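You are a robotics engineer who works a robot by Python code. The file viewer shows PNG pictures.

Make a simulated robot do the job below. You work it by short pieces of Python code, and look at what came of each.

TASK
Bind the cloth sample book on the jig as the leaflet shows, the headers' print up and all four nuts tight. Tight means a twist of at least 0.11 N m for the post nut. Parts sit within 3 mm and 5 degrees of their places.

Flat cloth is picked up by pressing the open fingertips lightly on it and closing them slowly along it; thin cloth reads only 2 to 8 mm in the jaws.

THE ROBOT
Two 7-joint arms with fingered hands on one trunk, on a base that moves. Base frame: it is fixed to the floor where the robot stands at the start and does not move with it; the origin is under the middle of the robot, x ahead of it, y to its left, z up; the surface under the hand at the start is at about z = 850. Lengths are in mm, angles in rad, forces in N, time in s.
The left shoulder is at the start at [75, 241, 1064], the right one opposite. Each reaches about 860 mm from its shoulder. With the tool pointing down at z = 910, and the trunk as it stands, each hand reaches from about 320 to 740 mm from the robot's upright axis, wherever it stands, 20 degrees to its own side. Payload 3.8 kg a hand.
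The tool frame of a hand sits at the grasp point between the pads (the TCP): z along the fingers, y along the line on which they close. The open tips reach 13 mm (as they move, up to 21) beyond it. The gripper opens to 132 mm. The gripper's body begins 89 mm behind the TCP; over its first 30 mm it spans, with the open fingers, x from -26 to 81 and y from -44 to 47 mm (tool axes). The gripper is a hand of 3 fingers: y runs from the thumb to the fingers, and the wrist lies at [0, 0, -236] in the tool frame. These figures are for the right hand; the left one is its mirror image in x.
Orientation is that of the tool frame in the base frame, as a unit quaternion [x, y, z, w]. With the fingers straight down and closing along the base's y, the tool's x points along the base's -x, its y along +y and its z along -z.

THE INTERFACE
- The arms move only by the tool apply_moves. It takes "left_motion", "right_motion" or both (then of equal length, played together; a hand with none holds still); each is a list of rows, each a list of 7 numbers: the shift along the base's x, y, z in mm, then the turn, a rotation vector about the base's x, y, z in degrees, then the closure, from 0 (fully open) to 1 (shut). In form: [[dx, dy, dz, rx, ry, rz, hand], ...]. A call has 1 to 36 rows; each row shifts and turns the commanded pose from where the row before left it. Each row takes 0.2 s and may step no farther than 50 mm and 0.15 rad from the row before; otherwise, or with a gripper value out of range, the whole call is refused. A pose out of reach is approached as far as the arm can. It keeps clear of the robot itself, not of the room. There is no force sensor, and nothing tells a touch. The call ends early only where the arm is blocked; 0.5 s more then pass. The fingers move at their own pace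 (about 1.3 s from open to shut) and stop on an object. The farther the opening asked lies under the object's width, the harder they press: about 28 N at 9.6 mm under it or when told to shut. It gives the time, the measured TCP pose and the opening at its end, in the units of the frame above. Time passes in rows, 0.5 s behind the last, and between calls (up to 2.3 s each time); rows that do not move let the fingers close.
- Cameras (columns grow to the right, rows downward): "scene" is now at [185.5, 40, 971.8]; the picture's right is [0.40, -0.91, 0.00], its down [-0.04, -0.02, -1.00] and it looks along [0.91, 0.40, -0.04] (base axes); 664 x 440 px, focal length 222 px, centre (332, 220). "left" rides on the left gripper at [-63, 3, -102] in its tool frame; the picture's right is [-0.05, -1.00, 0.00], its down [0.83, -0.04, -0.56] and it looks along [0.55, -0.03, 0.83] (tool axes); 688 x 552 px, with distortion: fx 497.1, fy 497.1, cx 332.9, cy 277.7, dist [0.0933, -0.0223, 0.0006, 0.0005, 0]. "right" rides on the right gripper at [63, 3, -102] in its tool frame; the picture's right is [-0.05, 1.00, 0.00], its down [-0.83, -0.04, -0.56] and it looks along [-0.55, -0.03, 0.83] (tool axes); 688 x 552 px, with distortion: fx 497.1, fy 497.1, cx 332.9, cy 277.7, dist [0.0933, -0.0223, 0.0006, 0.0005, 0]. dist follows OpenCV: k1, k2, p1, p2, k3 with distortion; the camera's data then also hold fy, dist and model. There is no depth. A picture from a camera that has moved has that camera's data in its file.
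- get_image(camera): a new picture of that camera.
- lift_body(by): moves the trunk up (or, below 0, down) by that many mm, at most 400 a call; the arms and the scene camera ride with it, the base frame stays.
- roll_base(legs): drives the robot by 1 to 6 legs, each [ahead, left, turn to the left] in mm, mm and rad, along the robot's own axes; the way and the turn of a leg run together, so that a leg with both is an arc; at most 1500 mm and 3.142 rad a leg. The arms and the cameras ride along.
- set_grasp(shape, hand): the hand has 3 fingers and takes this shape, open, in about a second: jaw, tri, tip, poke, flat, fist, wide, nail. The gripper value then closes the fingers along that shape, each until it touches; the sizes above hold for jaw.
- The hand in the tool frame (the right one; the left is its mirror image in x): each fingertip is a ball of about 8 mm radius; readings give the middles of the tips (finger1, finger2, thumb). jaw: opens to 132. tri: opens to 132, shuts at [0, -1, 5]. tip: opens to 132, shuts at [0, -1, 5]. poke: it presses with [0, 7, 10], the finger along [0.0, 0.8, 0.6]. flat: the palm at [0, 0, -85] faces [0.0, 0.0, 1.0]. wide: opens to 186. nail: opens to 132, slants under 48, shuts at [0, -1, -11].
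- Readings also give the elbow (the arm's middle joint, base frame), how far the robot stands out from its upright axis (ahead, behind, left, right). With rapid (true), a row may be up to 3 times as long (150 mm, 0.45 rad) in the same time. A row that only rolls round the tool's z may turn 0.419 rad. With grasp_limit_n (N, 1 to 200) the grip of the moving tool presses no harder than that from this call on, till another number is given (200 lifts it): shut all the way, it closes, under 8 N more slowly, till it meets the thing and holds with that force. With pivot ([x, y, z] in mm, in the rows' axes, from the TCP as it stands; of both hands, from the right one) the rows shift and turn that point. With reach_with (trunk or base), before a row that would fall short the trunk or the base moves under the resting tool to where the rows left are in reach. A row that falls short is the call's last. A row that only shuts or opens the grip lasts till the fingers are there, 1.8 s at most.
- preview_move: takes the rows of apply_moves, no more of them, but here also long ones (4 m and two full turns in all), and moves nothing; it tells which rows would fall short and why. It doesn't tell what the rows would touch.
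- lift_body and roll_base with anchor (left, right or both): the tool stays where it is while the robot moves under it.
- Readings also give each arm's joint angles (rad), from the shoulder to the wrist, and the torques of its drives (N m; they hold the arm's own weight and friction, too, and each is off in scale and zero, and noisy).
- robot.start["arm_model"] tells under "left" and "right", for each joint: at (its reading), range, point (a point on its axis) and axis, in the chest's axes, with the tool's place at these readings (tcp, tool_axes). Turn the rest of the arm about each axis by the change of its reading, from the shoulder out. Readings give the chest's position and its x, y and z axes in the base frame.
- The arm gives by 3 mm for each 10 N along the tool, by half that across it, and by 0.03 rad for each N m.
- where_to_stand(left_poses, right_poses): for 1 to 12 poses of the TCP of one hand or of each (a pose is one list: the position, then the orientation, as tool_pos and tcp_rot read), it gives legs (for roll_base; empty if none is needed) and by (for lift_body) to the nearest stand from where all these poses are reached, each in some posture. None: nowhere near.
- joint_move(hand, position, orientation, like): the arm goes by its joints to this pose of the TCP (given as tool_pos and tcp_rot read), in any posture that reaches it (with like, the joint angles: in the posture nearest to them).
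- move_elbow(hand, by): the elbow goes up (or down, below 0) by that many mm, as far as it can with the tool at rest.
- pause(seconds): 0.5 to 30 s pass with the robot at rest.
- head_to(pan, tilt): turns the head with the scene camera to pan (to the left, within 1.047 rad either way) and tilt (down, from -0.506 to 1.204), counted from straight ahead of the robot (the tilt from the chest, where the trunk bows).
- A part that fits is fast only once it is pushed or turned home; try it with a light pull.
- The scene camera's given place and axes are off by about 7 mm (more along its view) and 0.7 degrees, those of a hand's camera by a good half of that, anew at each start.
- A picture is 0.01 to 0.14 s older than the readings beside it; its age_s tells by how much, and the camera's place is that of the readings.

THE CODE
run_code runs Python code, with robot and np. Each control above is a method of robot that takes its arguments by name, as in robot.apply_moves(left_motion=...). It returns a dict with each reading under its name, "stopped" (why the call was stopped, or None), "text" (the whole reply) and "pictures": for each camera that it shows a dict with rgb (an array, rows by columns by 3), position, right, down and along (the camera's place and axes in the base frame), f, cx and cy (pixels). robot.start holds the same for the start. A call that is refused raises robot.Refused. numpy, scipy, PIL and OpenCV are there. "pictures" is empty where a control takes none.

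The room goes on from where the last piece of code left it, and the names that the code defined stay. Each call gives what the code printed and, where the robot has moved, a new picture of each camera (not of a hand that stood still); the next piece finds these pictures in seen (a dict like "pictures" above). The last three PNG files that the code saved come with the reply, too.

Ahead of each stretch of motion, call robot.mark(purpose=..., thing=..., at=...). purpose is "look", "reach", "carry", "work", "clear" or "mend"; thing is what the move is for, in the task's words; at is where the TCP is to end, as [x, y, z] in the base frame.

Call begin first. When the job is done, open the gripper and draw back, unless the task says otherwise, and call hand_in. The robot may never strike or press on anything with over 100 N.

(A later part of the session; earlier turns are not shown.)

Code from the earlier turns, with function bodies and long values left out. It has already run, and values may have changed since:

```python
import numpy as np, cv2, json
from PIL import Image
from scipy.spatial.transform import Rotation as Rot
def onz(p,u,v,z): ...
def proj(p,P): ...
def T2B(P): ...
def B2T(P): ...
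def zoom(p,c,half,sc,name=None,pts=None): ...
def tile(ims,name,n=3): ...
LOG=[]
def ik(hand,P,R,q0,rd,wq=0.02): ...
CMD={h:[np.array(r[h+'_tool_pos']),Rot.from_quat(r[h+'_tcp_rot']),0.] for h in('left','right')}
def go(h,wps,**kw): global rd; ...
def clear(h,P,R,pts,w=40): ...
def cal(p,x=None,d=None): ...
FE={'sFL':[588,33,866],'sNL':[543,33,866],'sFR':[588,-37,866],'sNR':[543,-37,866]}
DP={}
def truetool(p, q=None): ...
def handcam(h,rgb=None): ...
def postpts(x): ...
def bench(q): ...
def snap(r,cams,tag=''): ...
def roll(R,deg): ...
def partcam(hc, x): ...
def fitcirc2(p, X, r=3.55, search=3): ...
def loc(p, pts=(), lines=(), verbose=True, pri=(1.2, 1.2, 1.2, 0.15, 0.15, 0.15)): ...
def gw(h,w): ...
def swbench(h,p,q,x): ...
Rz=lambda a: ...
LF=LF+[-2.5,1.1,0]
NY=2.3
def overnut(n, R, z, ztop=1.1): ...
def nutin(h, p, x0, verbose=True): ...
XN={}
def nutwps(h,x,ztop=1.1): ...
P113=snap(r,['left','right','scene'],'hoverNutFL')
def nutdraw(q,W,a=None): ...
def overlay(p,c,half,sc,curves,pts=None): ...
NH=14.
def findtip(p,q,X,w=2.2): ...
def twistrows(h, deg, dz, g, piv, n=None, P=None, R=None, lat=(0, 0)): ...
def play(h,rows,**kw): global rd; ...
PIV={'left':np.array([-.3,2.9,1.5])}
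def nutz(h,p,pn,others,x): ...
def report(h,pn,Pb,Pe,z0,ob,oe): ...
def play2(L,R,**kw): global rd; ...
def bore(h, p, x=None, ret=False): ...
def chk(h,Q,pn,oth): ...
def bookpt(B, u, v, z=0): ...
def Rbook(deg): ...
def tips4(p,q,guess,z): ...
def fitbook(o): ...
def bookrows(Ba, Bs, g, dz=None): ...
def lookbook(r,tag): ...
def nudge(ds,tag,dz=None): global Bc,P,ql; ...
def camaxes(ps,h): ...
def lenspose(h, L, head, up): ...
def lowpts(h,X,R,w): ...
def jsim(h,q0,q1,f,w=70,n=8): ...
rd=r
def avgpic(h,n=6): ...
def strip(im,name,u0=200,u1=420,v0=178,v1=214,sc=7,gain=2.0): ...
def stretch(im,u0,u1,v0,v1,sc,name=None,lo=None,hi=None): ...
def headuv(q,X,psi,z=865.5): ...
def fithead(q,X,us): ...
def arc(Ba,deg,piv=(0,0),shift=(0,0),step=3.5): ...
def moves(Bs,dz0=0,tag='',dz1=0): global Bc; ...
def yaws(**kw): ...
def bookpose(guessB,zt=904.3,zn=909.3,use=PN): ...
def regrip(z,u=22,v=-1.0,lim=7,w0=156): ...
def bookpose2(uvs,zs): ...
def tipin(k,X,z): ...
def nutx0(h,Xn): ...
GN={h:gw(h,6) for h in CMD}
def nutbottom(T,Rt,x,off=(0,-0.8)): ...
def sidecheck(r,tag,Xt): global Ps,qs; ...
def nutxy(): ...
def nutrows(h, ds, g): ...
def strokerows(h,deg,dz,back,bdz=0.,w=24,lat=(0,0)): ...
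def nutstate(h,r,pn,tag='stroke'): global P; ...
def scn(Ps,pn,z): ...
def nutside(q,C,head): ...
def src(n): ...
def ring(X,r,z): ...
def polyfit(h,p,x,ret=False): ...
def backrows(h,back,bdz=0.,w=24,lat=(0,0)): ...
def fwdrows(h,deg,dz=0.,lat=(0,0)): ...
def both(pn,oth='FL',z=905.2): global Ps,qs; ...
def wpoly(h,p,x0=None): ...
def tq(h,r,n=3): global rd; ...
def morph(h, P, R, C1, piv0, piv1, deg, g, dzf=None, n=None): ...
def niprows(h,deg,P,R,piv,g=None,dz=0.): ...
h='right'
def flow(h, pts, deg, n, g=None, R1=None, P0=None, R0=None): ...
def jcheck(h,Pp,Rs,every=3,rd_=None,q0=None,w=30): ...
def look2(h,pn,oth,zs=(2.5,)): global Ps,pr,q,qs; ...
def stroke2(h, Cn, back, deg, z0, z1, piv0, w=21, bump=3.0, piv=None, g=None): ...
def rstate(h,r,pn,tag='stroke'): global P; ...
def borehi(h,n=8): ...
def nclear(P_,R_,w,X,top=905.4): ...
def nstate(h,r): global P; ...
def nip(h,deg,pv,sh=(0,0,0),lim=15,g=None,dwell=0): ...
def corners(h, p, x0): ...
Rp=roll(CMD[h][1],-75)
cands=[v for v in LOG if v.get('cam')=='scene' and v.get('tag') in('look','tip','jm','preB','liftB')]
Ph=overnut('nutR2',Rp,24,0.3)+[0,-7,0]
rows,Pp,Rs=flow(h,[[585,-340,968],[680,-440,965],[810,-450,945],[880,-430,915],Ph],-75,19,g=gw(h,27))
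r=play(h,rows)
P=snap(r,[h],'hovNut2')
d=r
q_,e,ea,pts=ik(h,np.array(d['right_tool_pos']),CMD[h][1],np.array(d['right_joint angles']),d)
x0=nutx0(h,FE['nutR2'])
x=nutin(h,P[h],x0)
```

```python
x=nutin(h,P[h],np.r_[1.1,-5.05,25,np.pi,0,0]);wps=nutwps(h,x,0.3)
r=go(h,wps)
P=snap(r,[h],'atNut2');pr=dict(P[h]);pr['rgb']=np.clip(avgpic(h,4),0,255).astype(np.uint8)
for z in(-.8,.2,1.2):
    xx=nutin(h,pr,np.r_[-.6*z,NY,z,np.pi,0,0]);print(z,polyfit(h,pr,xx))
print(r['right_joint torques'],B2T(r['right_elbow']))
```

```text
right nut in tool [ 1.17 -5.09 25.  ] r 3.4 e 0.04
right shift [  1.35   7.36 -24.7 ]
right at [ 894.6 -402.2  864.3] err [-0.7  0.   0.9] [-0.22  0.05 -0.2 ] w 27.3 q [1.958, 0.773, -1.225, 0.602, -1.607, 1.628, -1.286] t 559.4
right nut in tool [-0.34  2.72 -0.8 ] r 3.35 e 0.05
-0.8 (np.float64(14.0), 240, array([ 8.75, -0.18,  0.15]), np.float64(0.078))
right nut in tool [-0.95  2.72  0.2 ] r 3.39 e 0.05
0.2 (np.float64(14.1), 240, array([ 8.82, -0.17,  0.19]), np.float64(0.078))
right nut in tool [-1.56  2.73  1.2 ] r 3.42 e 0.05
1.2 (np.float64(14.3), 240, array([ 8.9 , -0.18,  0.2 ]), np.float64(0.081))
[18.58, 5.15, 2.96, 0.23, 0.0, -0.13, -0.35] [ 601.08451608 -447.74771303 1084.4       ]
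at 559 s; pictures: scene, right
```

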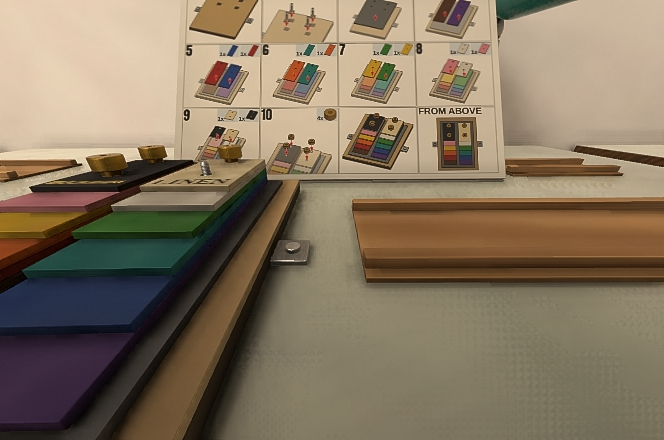

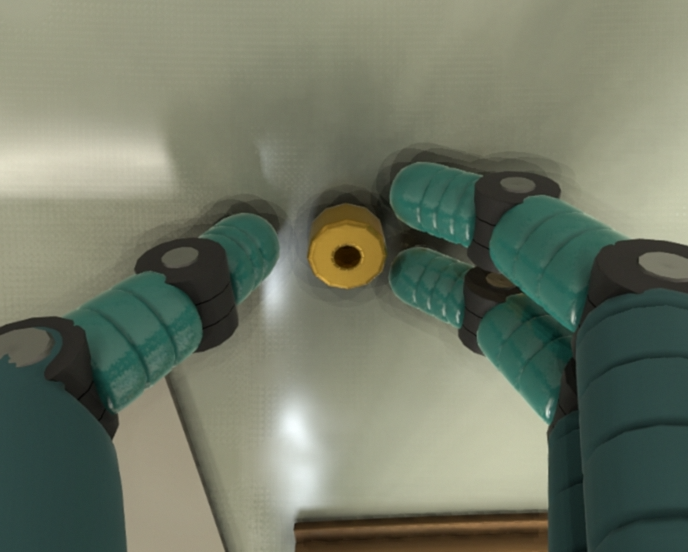

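```python
prev=[v for v in LOG if v.get('cam')=='right' and v.get('tag')=='round'][-1];ims=[]
an=np.radians(np.arange(0,361,30))
for p_,z in((prev,.6),(pr,.6)):
    xx=nutin(h,p_,np.r_[0,2,z,np.pi,0,0]);a=polyfit(h,p_,xx)[0];W=postpts(xx);aa=an+np.radians(a+15)
    ims.append(overlay(p_,proj(handcam(h),xx[:3]+[0,0,3])[0],48,6,[proj(handcam(h),W(np.c_[10*np.cos(aa),10*np.sin(aa),zz+0*aa])) for zz in(-.6,-9.6)]))
    ims.append(zoom(p_,proj(handcam(h),xx[:3]+[0,0,3])[0],48,6))
tile(ims,'a.png',2)
```

```text
right nut in tool [1.12 1.67 0.6 ] r 3.15 e 0.1
right nut in tool [-1.19  2.73  0.6 ] r 3.4 e 0.05
at 559 s; pictures: a.png
```

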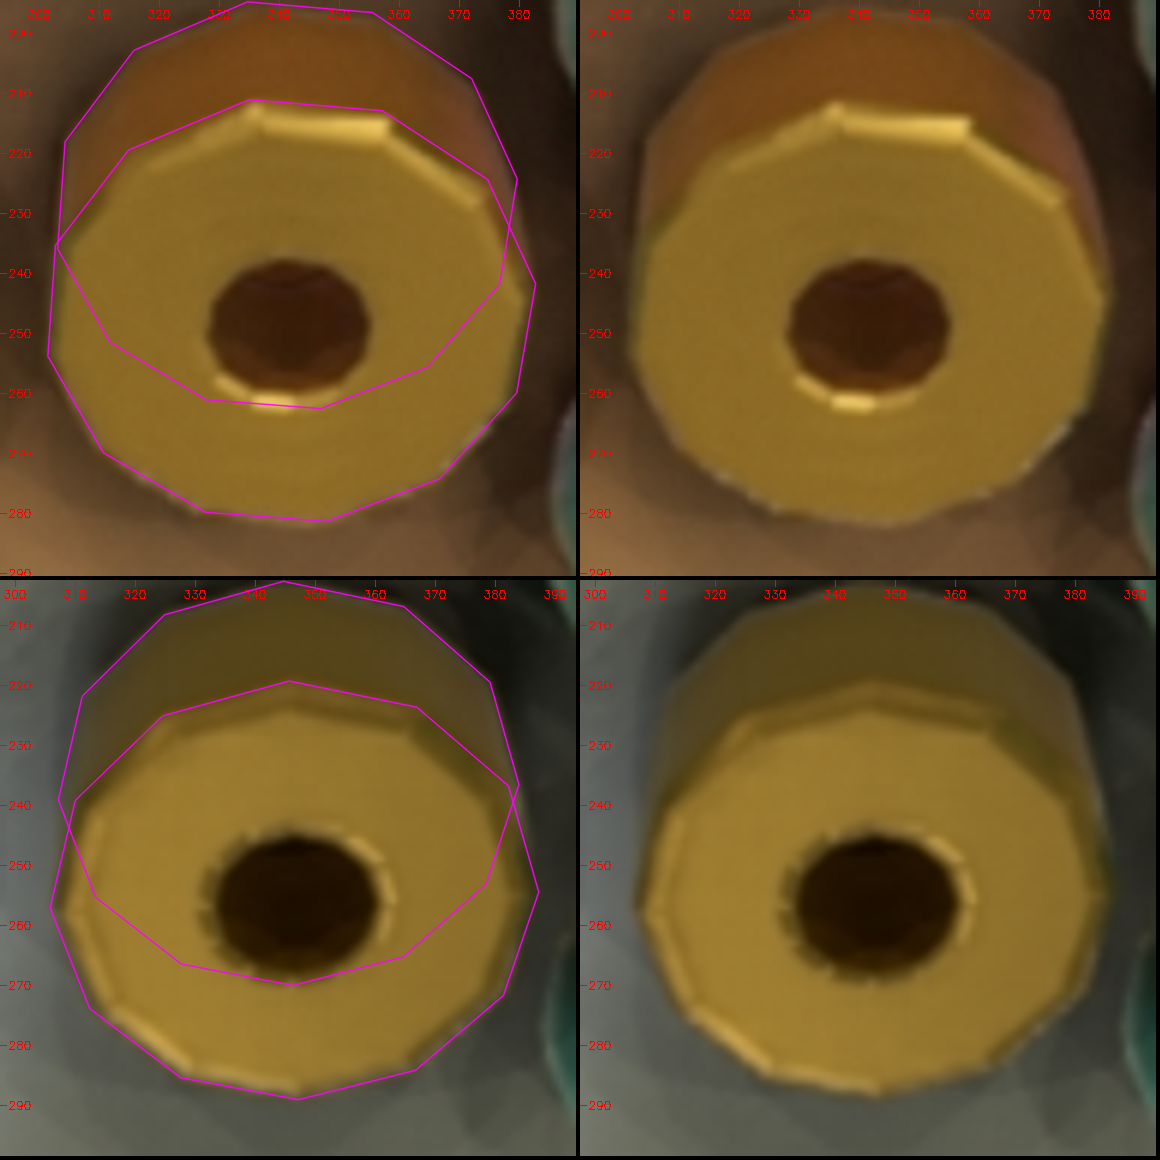

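```python
robot.mark(purpose="carry",thing="last nut to the near right post",at=[float(v) for v in T2B([546,-38,935])])
d=CMD[h][1].apply([-1.5,.4,1.3]);g=CMD[h][2];Z=[0,0,0,0,0,0,GN[h]]
rows=[list(map(float,np.r_[d,0,0,0,g])),Z,Z]+[list(map(float,np.r_[T2B([0,dv,dz]),0,0,0,GN[h]])) for dv,dz in((0,4),(-1,8),(-4,9))]
r=play(h,rows,grasp_limit_n=10)
P=snap(r,[h],'liftNut2');xx=nutin(h,P[h],np.r_[0,3.2,.5,np.pi,0,0]);print(polyfit(h,P[h],xx));zoom(P[h],(345,255),80,4,'a.png')
Rn=roll(CMD[h][1],-167);Ph=np.r_[FE['ptNR'][:2],0]-B2T(Rn.apply([xx[0],xx[1],0]));Ph[2]=935
```

```text
right at [ 892.8 -407.2  882.9] err [-1.   0.3 -0.2] [-0.22  0.05 -0.2 ] w 16.2 q [1.984, 0.791, -1.223, 0.607, -1.604, 1.66, -1.292] t 561.3
   tips [[12.1, 12.1, 4.0], [-11.0, 13.4, 3.6], [0.5, -14.8, 2.7]] tq [20.81, 4.61, 3.23, 0.01, -0.13, -0.01, -0.35]
right nut in tool [-1.33  2.96  0.5 ] r 3.41 e 0.08
(np.float64(6.5), 235, array([ 8.9 , -0.18,  0.36]), np.float64(0.135))
at 561 s; pictures: scene, right, a.png
```

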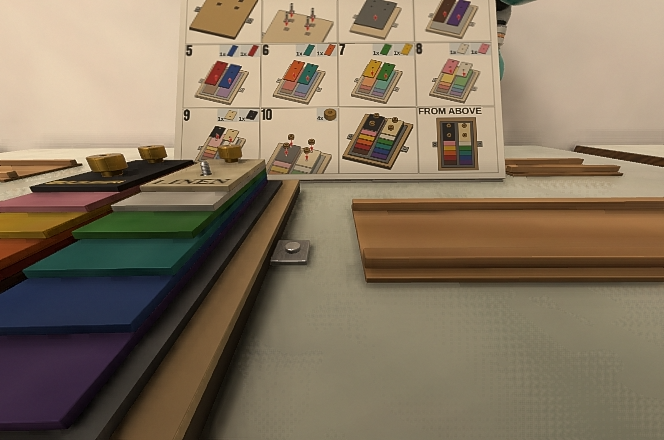

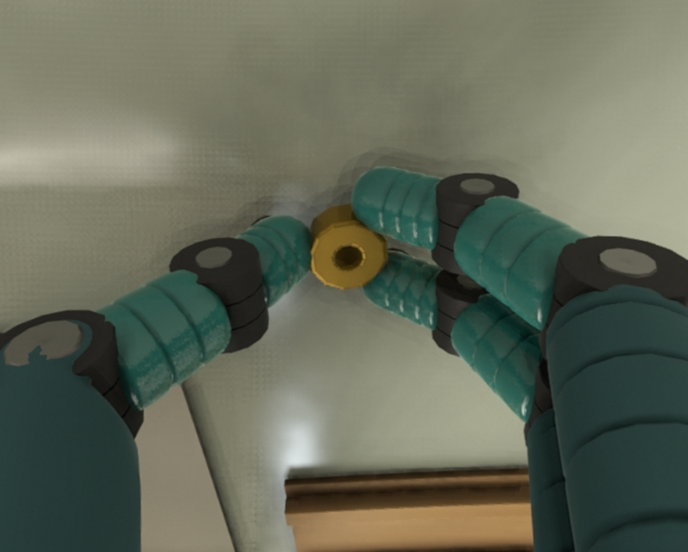

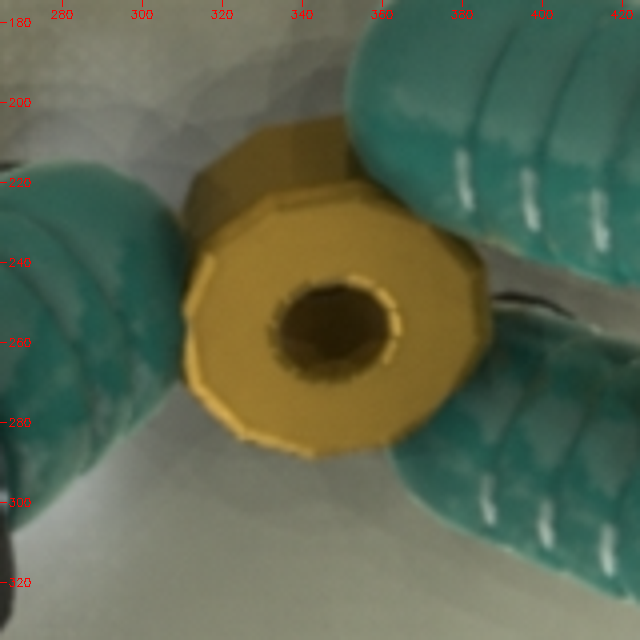

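```python
XN[h]=np.r_[-.6,2.96,-.6,np.pi,0,0];PIV[h]=np.array([-.6,3.,0])
Rn=roll(CMD[h][1],-170);Ph=np.r_[FE['ptNR'][:2],0]-B2T(Rn.apply(PIV[h]));Ph[2]=934
rows,Pp,Rs=flow(h,[[875,-433,912],[800,-450,942],[680,-440,958],[590,-340,960],[556,-160,952],Ph],0,22)
t=np.clip((np.arange(23)-9)/13,0,1);t=t*t*(3-2*t)*.6+t*.4;Rs=[roll(CMD[h][1],-170*a) for a in t]
for i in range(22): rows[i][5]=float(170*(t[i+1]-t[i]))
jcheck(h,Pp,Rs,2);print(np.abs(np.array(rows)).max(0));pv_=robot.preview_move(right_motion=rows)['text'];print(pv_)
```

```text
0 [ 894. -408.  883.] [ 1.98  0.79 -1.22  0.61 -1.6   1.66 -1.3 ] 0.0 0.0 elb [ 599. -452. 1094.] [(16, 'fore-leaf'), (33, 'cam-wall')]
2 [ 878. -431.  909.] [ 1.99  0.91 -1.21  0.76 -1.58  1.71 -1.26] 0.0 0.0 elb [ 587. -486. 1106.] [(40, 'fore-leaf'), (49, 'wrist-leaf')]
4 [ 819. -449.  937.] [ 1.95  1.16 -1.16  1.19 -1.51  1.75 -1.07] 0.0 0.0 elb [ 546. -557. 1118.] [(53, 'wrist-leaf'), (61, 'fore-leaf')]
6 [ 751. -448.  951.] [ 1.9   1.36 -1.12  1.55 -1.42  1.76 -0.89] 0.0 0.0 elb [ 502. -603. 1128.] [(42, 'fing-leaf'), (46, 'tip-leaf')]
8 [ 684. -441.  958.] [ 1.88  1.52 -1.08  1.85 -1.33  1.73 -0.74] 0.0 0.0 elb [ 461. -632. 1139.] [(58, 'fing-leaf'), (61, 'tip-leaf')]
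10 [ 629. -405.  959.] [ 1.9   1.56 -1.05  2.08 -1.25  1.71 -0.66] 0.0 0.0 elb [ 449. -638. 1145.] [(74, 'cam-leaf'), (76, 'tip-leaf')]
12 [ 591. -342.  960.] [ 1.94  1.44 -1.01  2.22 -1.21  1.71 -0.77] 0.0 0.0 elb [ 482. -616. 1144.] [(83, 'tip-leaf'), (98, 'fing-leaf')]
14 [ 574. -279.  959.] [ 1.99  1.23 -1.    2.25 -1.22  1.73 -1.07] 0.0 0.0 elb [ 532. -570. 1137.] [(92, 'tip-leaf'), (99, 'fing-leaf')]
16 [ 562. -210.  955.] [ 2.02  0.97 -1.    2.19 -1.26  1.76 -1.46] 0.0 0.0 elb [ 577. -502. 1127.] [(102, 'tip-leaf'), (103, 'tip-leaf')]
18 [ 554. -142.  950.] [ 2.06  0.73 -1.02  2.08 -1.33  1.78 -1.91] 0.0 0.0 elb [ 603. -428. 1118.] [(105, 'tip-leaf'), (111, 'fing-leaf')]
20 [547. -74. 941.] [ 2.09  0.52 -1.06  1.92 -1.4   1.78 -2.33] 0.0 0.0 elb [ 609. -359. 1110.] [(108, 'tip-leaf'), (118, 'fing-table')]
22 [545. -37. 934.] [ 2.11  0.41 -1.08  1.82 -1.44  1.77 -2.63] 0.0 0.0 elb [ 607. -323. 1106.] [(111, 'tip-leaf'), (111, 'fing-table')]
[34.30257751 30.13767698 16.95151344  0.          0.         16.97678653  0.95454545]
every row is in reach
right fingertips at the last pose, as now bent (base frame): [[501.0, 192.0, 930.0], [524.0, 199.0, 930.0], [518.0, 169.0, 932.0]]
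at 561 s; pictures: scene
```

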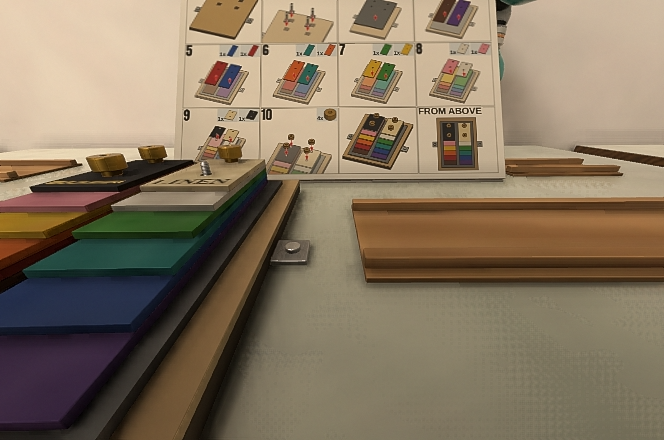

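```python
r=play(h,rows)
P=snap(r,[h,'scene'],'hovNR')
pr=dict(P[h]);pr['rgb']=np.clip(avgpic(h,5),0,255).astype(np.uint8)
A=avgpic('scene',8);Ps=dict(P['scene']);Ps['rgb']=np.clip(255*(A/255)**.7,0,255).astype(np.uint8);qs=bench(cal(Ps,None,DP[P113['scene']['id']]))
q=cal(pr);qb=bench(q);f=findtip(pr,q,FE['ptNR'],3);print(f,proj(qb,FE['ptNR']),onz(qb,*f[0],900.4))
zoom(pr,(348,215),(70,70),6,'a.png',pts=[proj(qb,FE['ptNR'])[0]])
zoom(Ps,proj(qs,FE['ptNR']+[0,0,14])[0],(40,40),12,'b.png',[proj(qs,FE['ptNR'])[0]])
```

```text
right at [544.2 -37.5 934.2] err [-1.  -0.2  0.2] [-0.12  0.4  -0.39] w 13.9 q [2.11, 0.414, -1.108, 1.815, -1.436, 1.747, -2.634] t 566.1
   tips [[12.1, 12.1, 4.0], [-11.9, 13.1, 4.4], [0.3, -12.8, 3.6]] tq [14.43, 4.23, 6.08, -0.58, -0.12, -0.07, -0.2]
(array([343.93766925, 194.83450194]), np.float32(1.6942098)) [[343.19764159 195.97065412]] [546.08426585 -34.18203431 900.4       ]
at 566 s; pictures: scene, right, a.png, b.png
```

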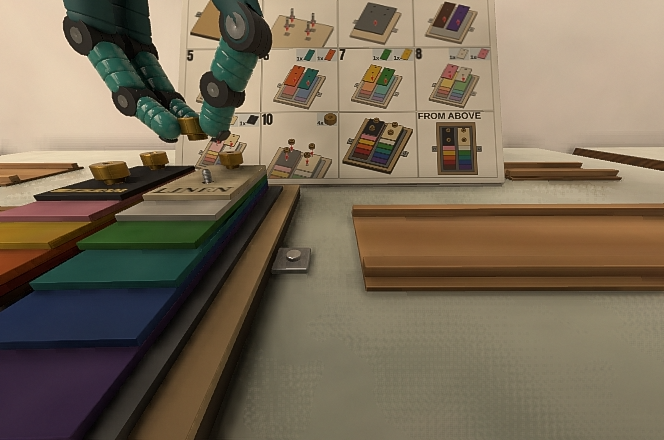

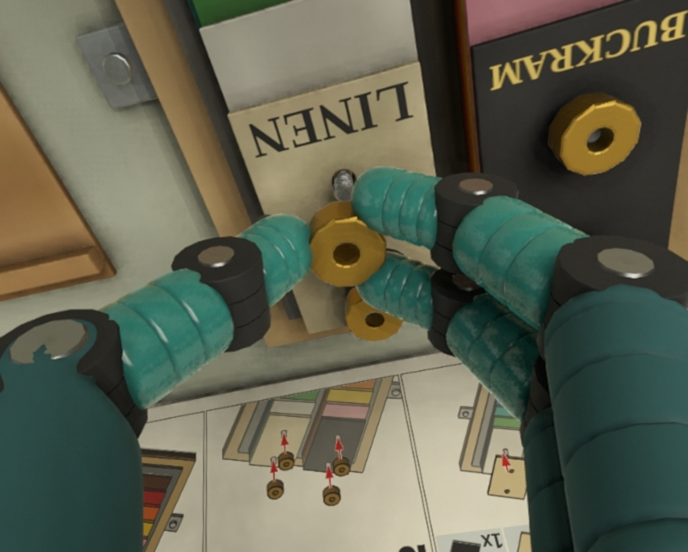

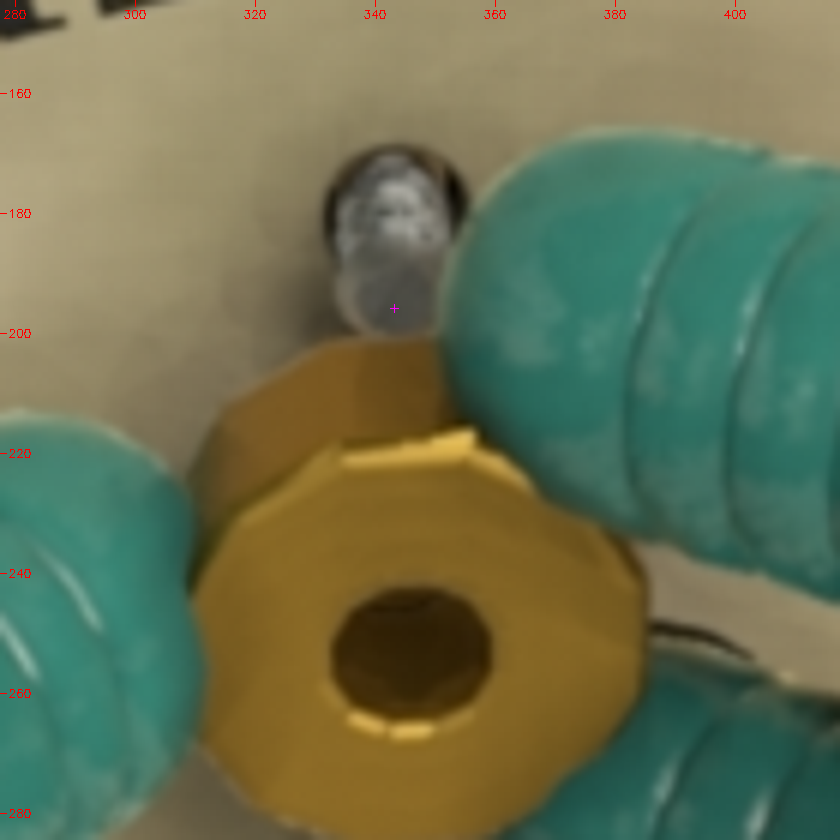

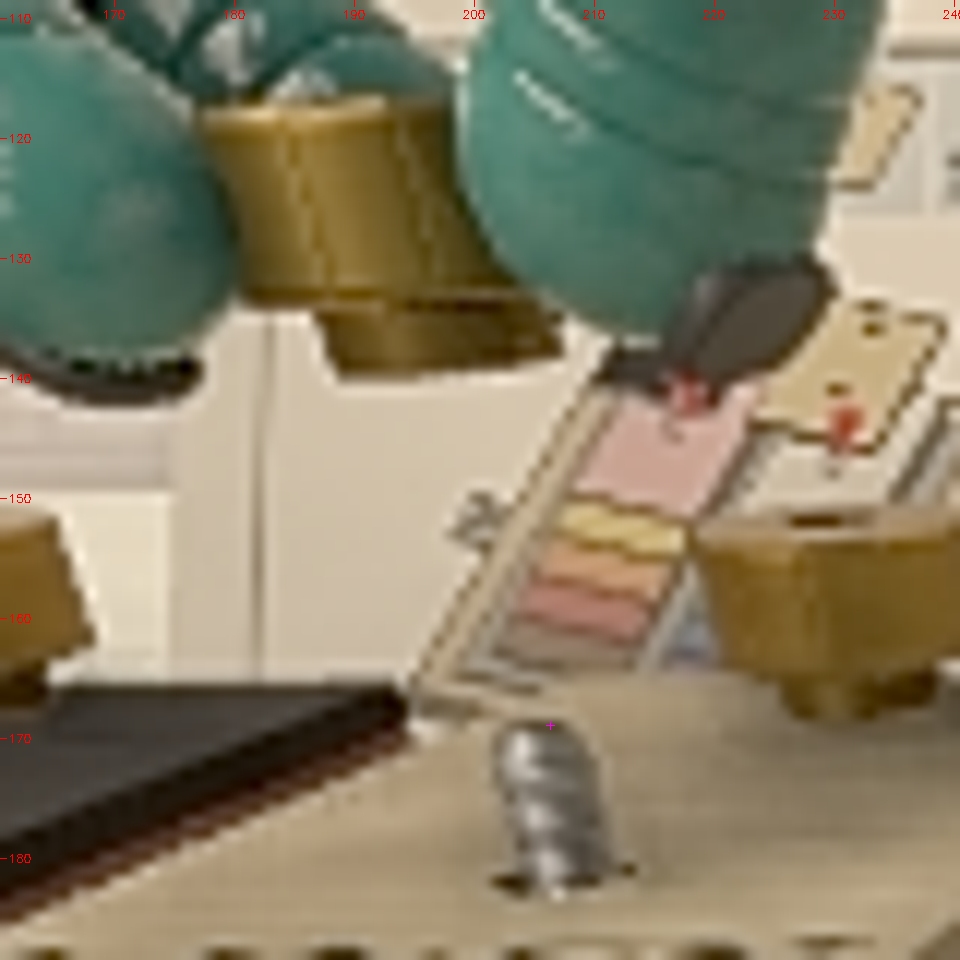

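```python
q=loc(pr,[(FE['ptNR'],f[0],.4)]);T,Rt=truetool(pr,q);print('TCP',B2T(T).round(2))
fN=fitcirc2(q if False else bench(q)|{'rgb':pr['rgb']},np.r_[FE['ptNL'][:2],905.3],3.3,2) if False else None
ims=[];c=proj(qs,FE['ptNR']+[0,0,16])[0]
for z in(-.5,.5,1.5):
    x=nutin(h,pr,np.r_[.2-.6*z,2.9,z,np.pi,0,0]);xw=swbench(h,pr,q,x);print(z,'nut',xw[:3].round(2),'off',(xw[:3]-FE['ptNR']-[0,0,NH]).round(2),polyfit(h,pr,x))
    ims.append(overlay(Ps,c,(24,36),9,nutdraw(qs,postpts(xw)),pts=[proj(qs,FE['ptNR'])[0]]))
tile(ims,'a.png',3)
```

```text
loc right 1 pts 0 lines d [-0.2   0.29  0.05 -0.01 -0.01 -0.  ] res [-0.  0.]
TCP [545.96 -37.35 934.66]
right nut in tool [ 0.45  2.69 -0.5 ] r 3.17 e 0.08
-0.5 nut [546.06 -34.62 935.16] off [-0.31 -0.14 20.73] (np.float64(2.2), 216, array([ 9.27, -0.03,  0.15]), np.float64(0.205))
right nut in tool [-0.15  2.7   0.5 ] r 3.2 e 0.08
0.5 nut [546.65 -34.74 934.15] off [ 0.28 -0.26 19.72] (np.float64(2.6), 222, array([ 9.36, -0.02,  0.16]), np.float64(0.216))
right nut in tool [-0.76  2.71  1.5 ] r 3.23 e 0.08
1.5 nut [547.24 -34.85 933.15] off [ 0.86 -0.37 18.72] (np.float64(2.5), 226, array([ 9.45, -0.02,  0.16]), np.float64(0.224))
at 566 s; pictures: a.png
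```

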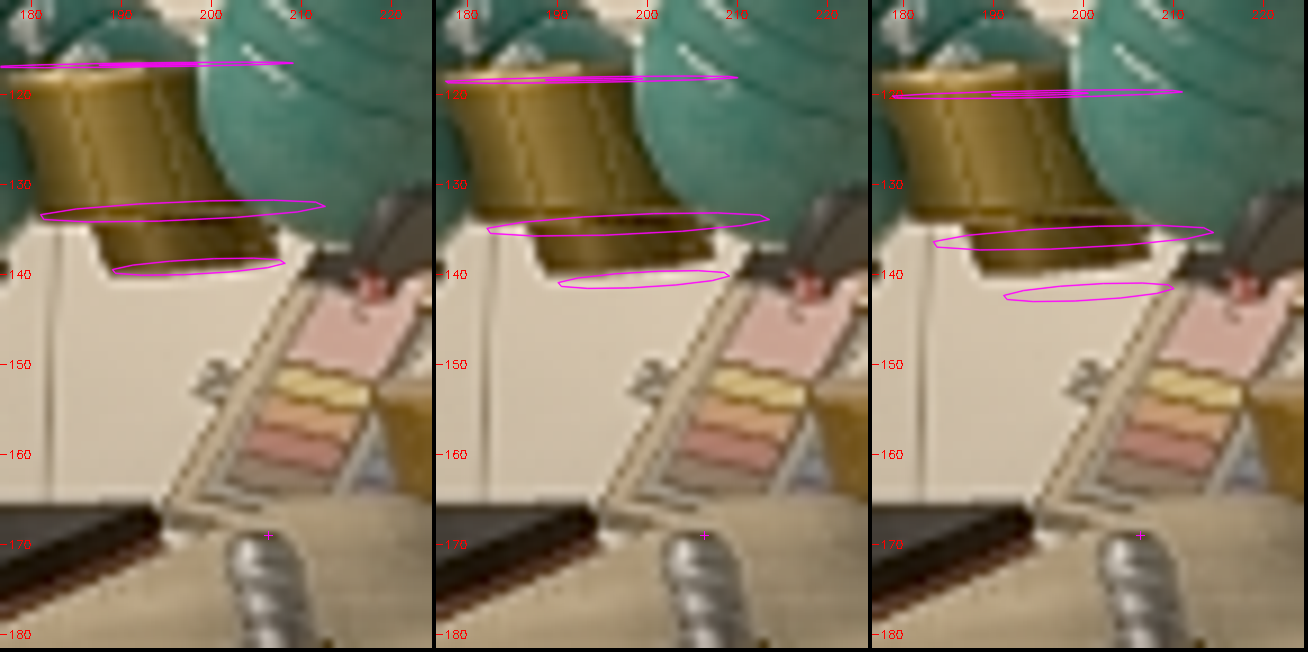

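```python
XN[h]=np.r_[.4,2.7,-.4,np.pi,0,0];PIV[h]=np.array([.3,2.75,0])
Pc=B2T(CMD[h][0])
r=go(h,[(Pc+[.2,0,-10],None,None,7.5),(Pc+[.2,0,-18.6],None,None,6.5)])
P=snap(r,[h,'scene'],'lowNR')
def look3(h,pn,zs,ref):
    # localise on a seated neighbour nut (ref: name -> position found at the hover)
    global pr,Ps,qs,q
    pr=dict(P[h]);pr['rgb']=np.clip(avgpic(h,4),0,255).astype(np.uint8)
    A=avgpic('scene',8);Ps=dict(P['scene']);Ps['rgb']=np.clip(255*(A/255)**.7,0,255).astype(np.uint8);qs=bench(cal(Ps,None,DP[P113['scene']['id']]))
    q=cal(pr);pts=[]
    for X in ref:
        try:
            f_=fitcirc2(partcam(bench(q),np.r_[X,0,0,0]),[0,0,0],3.3,2.5);pts.append((X,proj(bench(q),X+f_[0])[0],.5));print('ref',f_[0].round(2),round(f_[1],2),round(f_[2],2))
        except Exception as e: print('ref failed',e)
    q=loc(pr,pts);T,Rt=truetool(pr,q);print('TCP',B2T(T).round(2));c=proj(qs,FE['pt'+pn]+[0,0,6])[0];im2=[zoom(Ps,c,(22,26),12)]
    for z in zs:
        x=nutin(h,pr,np.r_[XN[h][0]-.6*(z-XN[h][2]),XN[h][1],z,np.pi,0,0]);xw=swbench(h,pr,q,x);print(z,'nut',xw[:3].round(2),'off',(xw[:3]-FE['pt'+pn]-[0,0,NH]).round(2))
        im2.append(overlay(Ps,c,(22,26),12,nutdraw(qs,postpts(xw)),pts=[proj(qs,FE['pt'+pn])[0]]))
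    tile(im2,'b.png',3)
X=np.r_[FE['ptNL'][:2],905.3];f_=fitcirc2(partcam(bench(q),np.r_[X,0,0,0]),[0,0,0],3.3,2.5);XNL=X+f_[0];print('NL top seen from hover',XNL,f_[1:])
look3(h,'NR',(-.3,),[XNL])
```

```text
right at [544.8 -37.3 915.6] err [-0.6 -0.   0.2] [ 0.14  0.08 -0.39] w 13.9 q [2.079, 0.412, -1.134, 1.831, -1.475, 1.721, -2.63] t 567.3
NL top seen from hover [546.22488713  35.02861542 905.3       ] (np.float64(3.2690502383033238), np.float64(0.03495600178172564))
ref [-0.68 -0.37  0.  ] 3.23 0.03
loc right 1 pts 0 lines d [ 0.28  0.5  -0.06 -0.02  0.01  0.01] res [0. 0.]
TCP [546.5  -36.79 915.8 ]
right nut in tool [ 0.33  2.7  -0.3 ] r 3.18 e 0.07
-0.3 nut [546.73 -34.08 916.11] off [0.36 0.4  1.68]
at 567 s; pictures: scene, right, b.png
```

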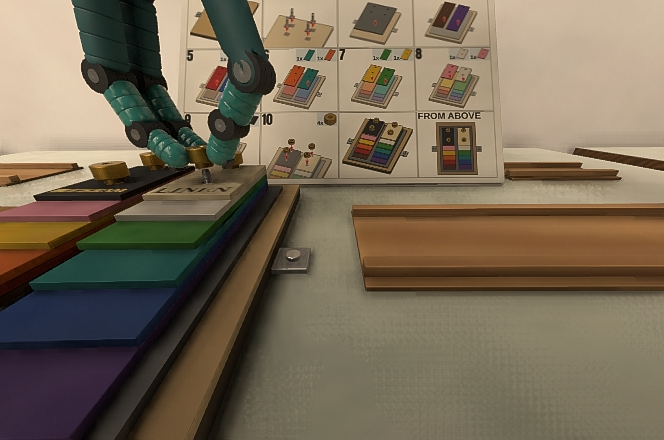

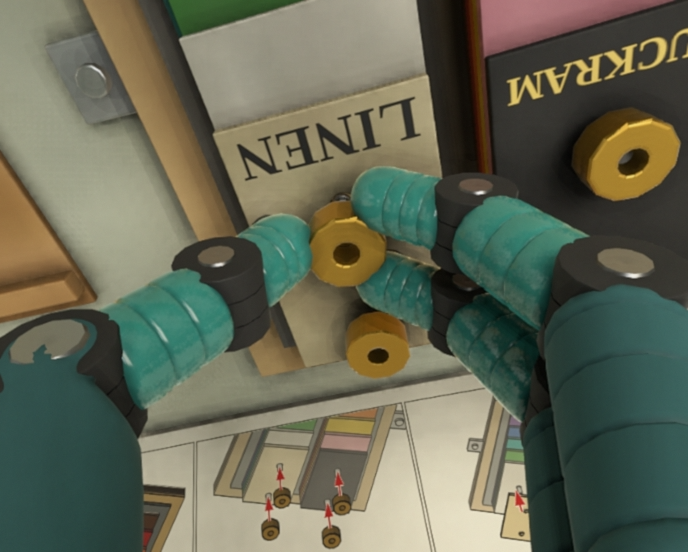

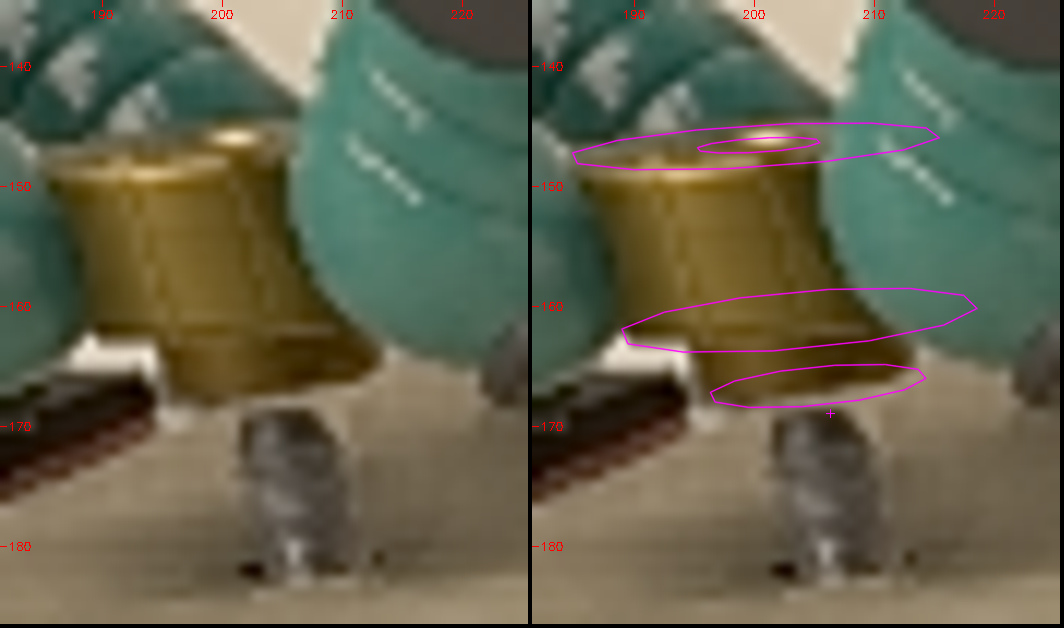

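```python
robot.mark(purpose="work",thing="nut on the near right post (start it on the thread)",at=[float(v) for v in CMD[h][0]+[0,0,-8]])
rows=nutrows(h,[(-.2,-.2,-1.6,0),(-.1,-.1,-1.6,0),(0,0,-1.4,-5),(0,0,-.6,-10)],GN[h])
r=play(h,rows,grasp_limit_n=10)
P=snap(r,[h,'scene'],'onNR');look3(h,'NR',(-.3,),[XNL])
```

```text
right at [544.2 -37.2 909.3] err [-0.2  0.3 -0.9] [-0.11  0.3  -0.19] w 12.1 q [2.075, 0.408, -1.152, 1.834, -1.48, 1.71, -2.368] t 568.7
   tips [[12.5, 10.7, 3.9], [-11.7, 11.9, 3.7], [-0.3, -12.2, 2.6]] tq [16.05, 3.6, 6.38, -0.38, 0.1, 0.14, -0.32]
ref [0.1  0.18 0.  ] 3.28 0.04
loc right 1 pts 0 lines d [-0.14 -0.02  0.08 -0.   -0.01 -0.  ] res [-0. -0.]
TCP [544.99 -37.77 909.67]
right nut in tool [ 0.53  2.78 -0.3 ] r 3.15 e 0.08
-0.3 nut [545.76 -35.04 909.96] off [-0.61 -0.56 -4.47]
at 569 s; pictures: scene, right, b.png
```

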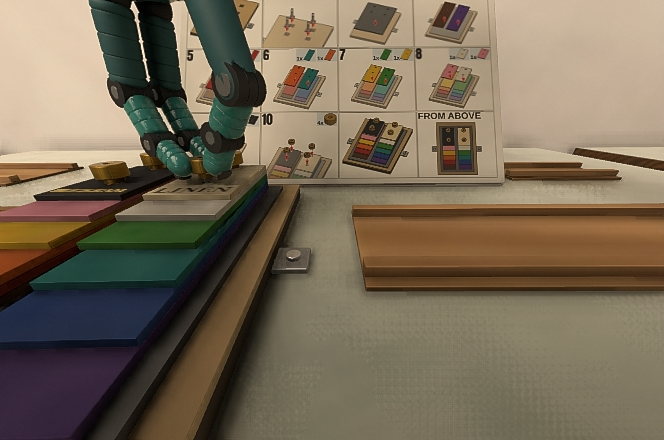

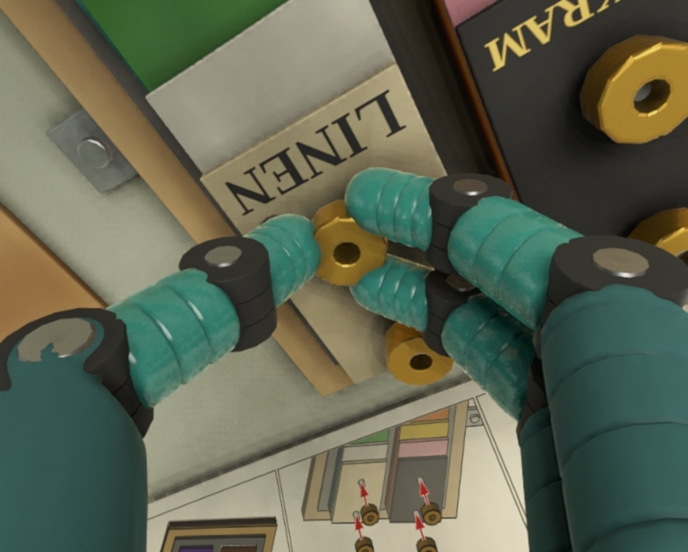

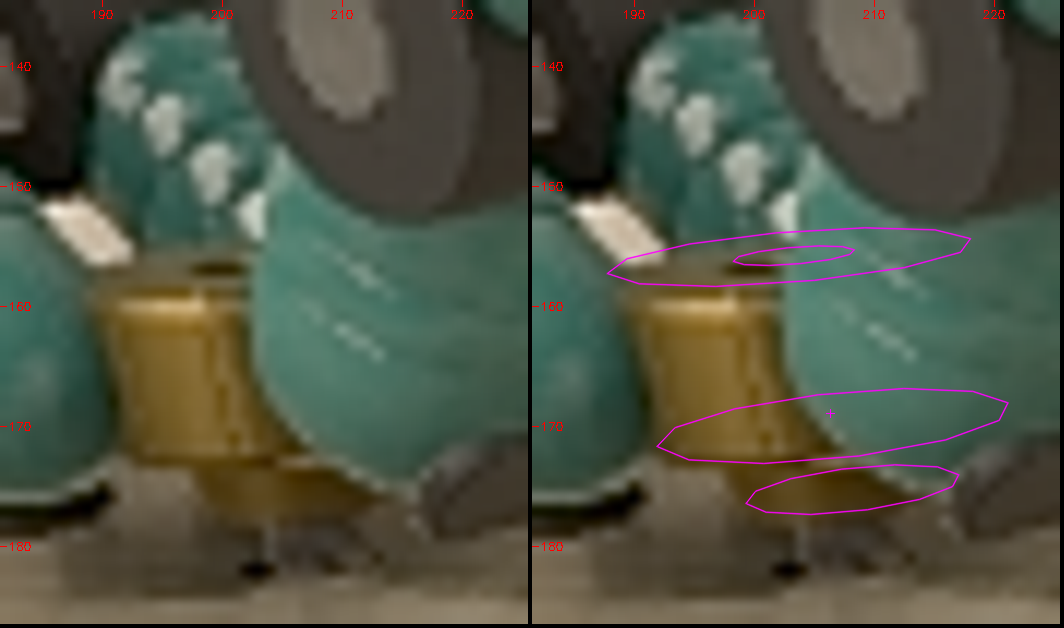

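```python
rows,_,_=twistrows(h,290,lambda t:-(.7*np.minimum(t/.25,1)+1.1*t),GN[h],np.array([.1,3.0,0]),lat=(.3,.3))
r=play(h,rows,grasp_limit_n=10);XN[h]=np.r_[0,3.2,0,np.pi,0,0];rstate(h,r,'NR');look3(h,'NR',(0,),[])
```

```text
right at [547.8 -36.5 909.7] err [-0.3 -0.   1.3] [-0.21 -0.15 -0.24] w 11.2 q [2.33, 0.485, -1.424, 1.833, -1.293, 1.426, 2.635] t 571.9
   tips [[12.5, 10.7, 3.9], [-11.7, 11.9, 3.7], [0.7, -10.3, 2.9]] tq [15.23, 4.16, 5.82, -2.05, 0.1, -0.09, -0.24]
NR {'wang': 10.3, 'n': 101, 'fit': array([9.22, 0.02, 0.04]), 'xy': array([0.53, 3.06]), 'edge': -1.68, 'q7': 2.635} TCP [548.4 -36.2 908.8] cmd z 908.4
Traceback (most recent call last):
  File "code347", line 2, in <module>
    r=play(h,rows,grasp_limit_n=10);XN[h]=np.r_[0,3.2,0,np.pi,0,0];rstate(h,r,'NR');look3(h,'NR',(0,),[])
                                                                                    ~~~~~^^^^^^^^^^^^^^^^
  File "code345", line 9, in look3
    A=avgpic('scene',8);Ps=dict(P['scene']);Ps['rgb']=np.clip(255*(A/255)**.7,0,255).astype(np.uint8);qs=bench(cal(Ps,None,DP[P113['scene']['id']]))
                                ~^^^^^^^^^
KeyError: 'scene'
at 572 s; pictures: scene, right, a.png
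```

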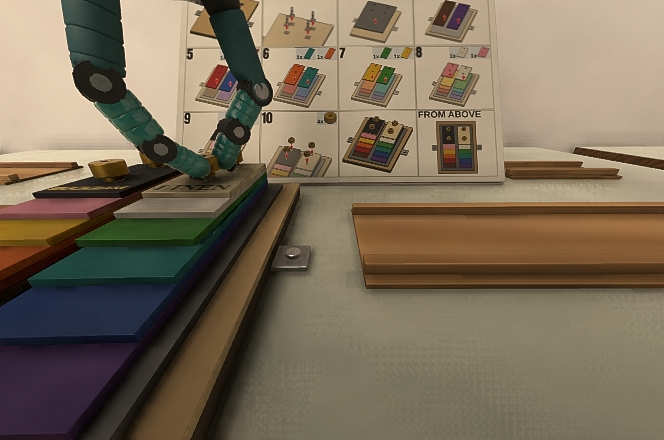

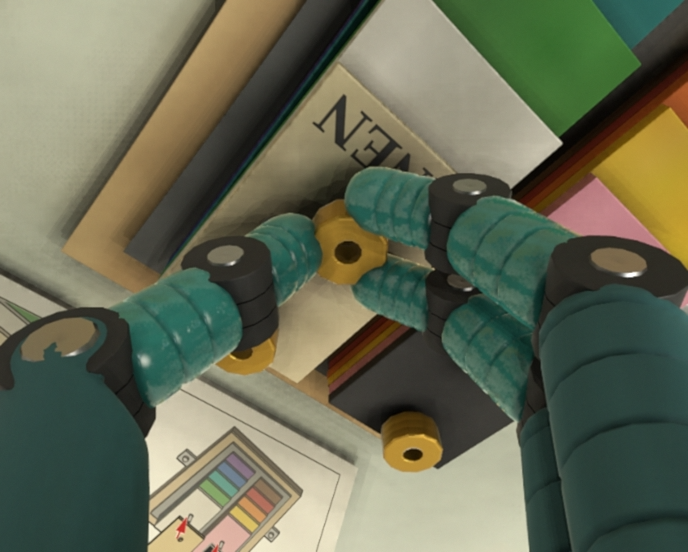

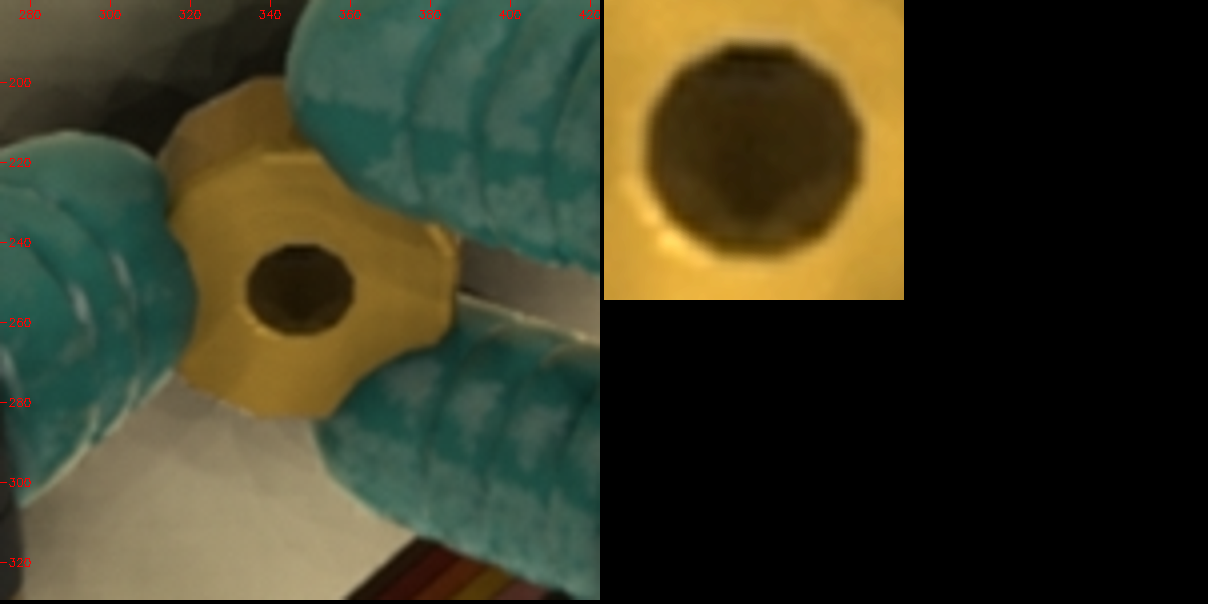

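```python
CNR=CMD[h][0]+CMD[h][1].apply([.3,3.06,0]);PIV[h]=np.array([0,3.1,0]);print(B2T(CNR))
robot.mark(purpose="work",thing="nut on the near right post (turn it on)",at=[float(v) for v in CMD[h][0]+[0,0,-2.5]])
rows=stroke2(h,CNR,305,305,908.2,907.5,np.array([.3,3.06,0]))
r=play(h,rows,grasp_limit_n=10);rstate(h,r,'NR');o,im,x=borehi(h);print(o);Image.fromarray(im).save('b.png')
```

```text
[545.74337069 -34.50627779 908.4       ]
right at [547.8 -36.5 906.9] err [-0.1  0.2 -0.6] [-0.13  0.09 -0.24] w 12.3 q [2.292, 0.478, -1.391, 1.829, -1.319, 1.457, 2.644] t 579.6
   tips [[11.6, 11.8, 5.7], [-11.8, 12.9, 4.9], [0.7, -13.1, 3.1]] tq [15.41, 4.28, 5.89, -2.11, -0.06, -0.14, -0.27]
NR {'wang': 1.8, 'n': 172, 'fit': array([ 9.22, -0.01,  0.01]), 'xy': array([-0.08,  2.56]), 'edge': -1.89, 'q7': 2.644} TCP [548.  -36.  907.6] cmd z 907.5
(np.float64(-1.86), np.float64(2.85), np.float64(4.71))
at 580 s; pictures: scene, a.png, b.png
```

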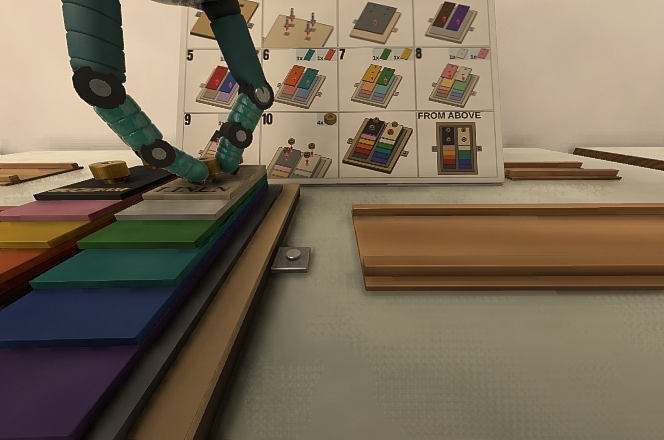

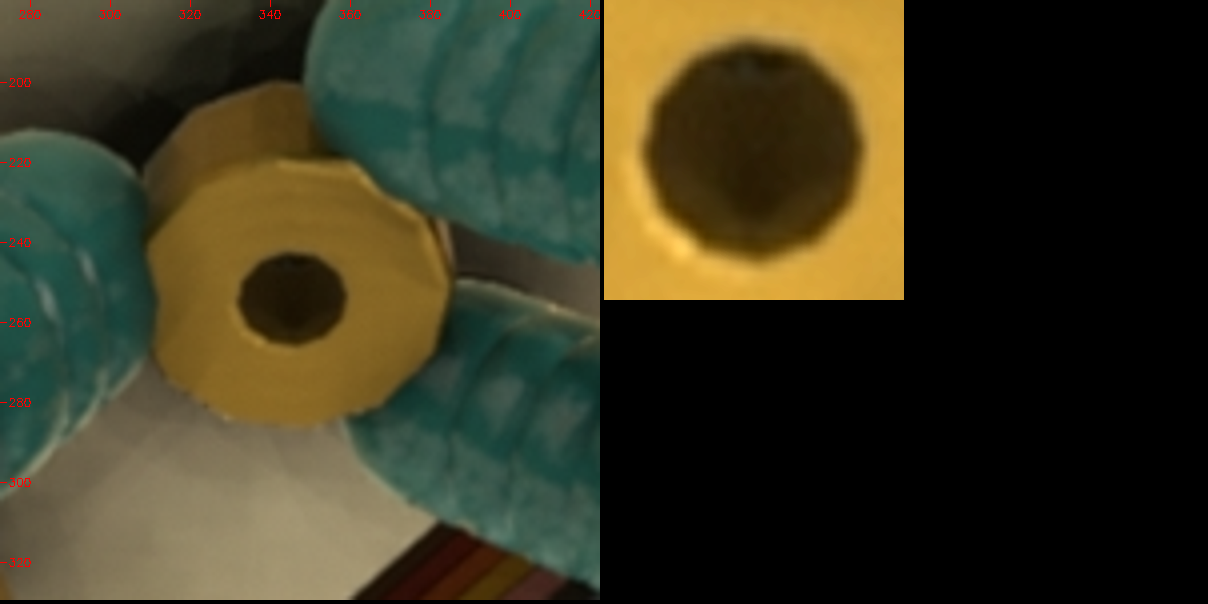

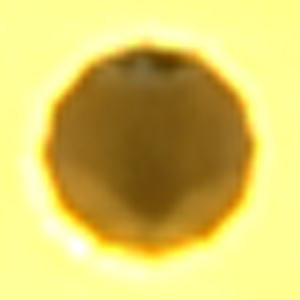

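```python
rows=stroke2(h,CNR,305,305,907.3,906.6,PIV[h])
r=play(h,rows,grasp_limit_n=10);rstate(h,r,'NR');o,im,x=borehi(h);print(o);Image.fromarray(im).save('b.png')
```

```text
right at [546.8 -35.8 907.5] err [-1.1  1.   0.9] [-0.25  0.07 -0.56] w 11.0 q [2.276, 0.476, -1.375, 1.831, -1.332, 1.473, 2.653] t 587.3
   tips [[12.6, 12.5, 4.3], [-12.2, 13.1, 5.2], [-0.3, -14.2, 4.8]] tq [15.13, 4.68, 5.82, -1.45, -0.22, 0.0, -0.23]
NR {'wang': 27.6, 'n': 178, 'fit': array([ 9.28,  0.05, -0.05]), 'xy': array([-0.36,  2.43]), 'edge': -1.62, 'q7': 2.653} TCP [547.9 -35.6 907.1] cmd z 906.6
(np.float64(-1.62), np.float64(2.85), np.float64(4.47))
at 587 s; pictures: scene, a.png, b.png
```

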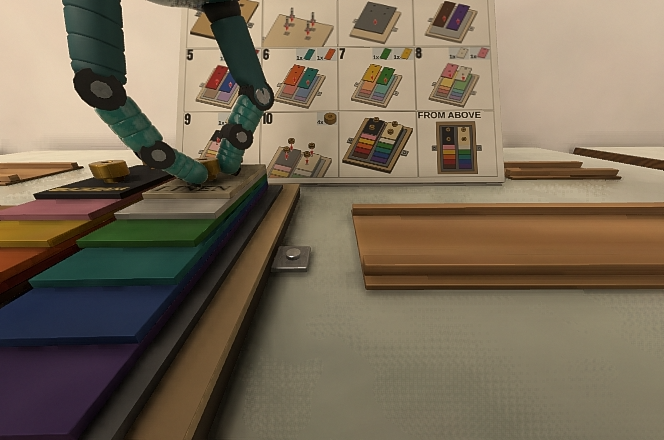

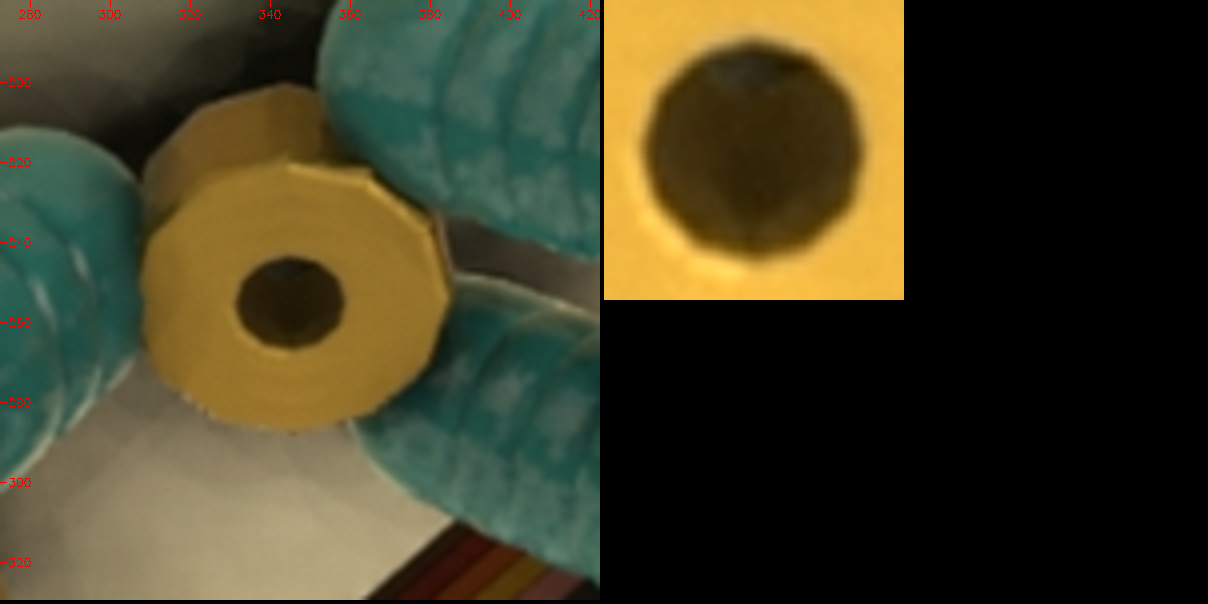

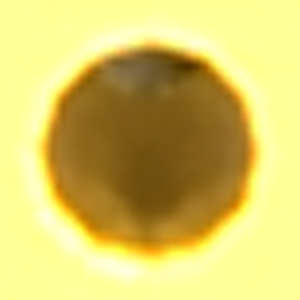

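```python
rows=stroke2(h,CNR,305,305,906.5,906.0,PIV[h])
r=play(h,rows,grasp_limit_n=10);rstate(h,r,'NR');o,im,x=borehi(h);print(o);Image.fromarray(im).save('b.png')
```

```text
right at [548.2 -35.6 906.2] err [0.3 1.1 0.2] [ 0.04 -0.23 -0.4 ] w 5.0 q [2.257, 0.475, -1.351, 1.834, -1.349, 1.497, 2.656] t 595.0
   tips [[12.2, 8.4, 4.9], [-12.3, 8.5, 4.7], [0.1, -11.1, 4.8]] tq [14.87, 4.4, 5.8, -0.99, 0.16, -0.11, -0.31]
NR {'wang': 22.0, 'n': 87, 'fit': array([ 9.28, -0.11, -0.07]), 'xy': array([0.95, 3.3 ]), 'edge': -1.32, 'q7': 2.656} TCP [548.4 -35.8 906.3] cmd z 906.0
(np.float64(-1.29), np.float64(2.94), np.float64(4.23))
at 595 s; pictures: scene, right, a.png, b.png
```

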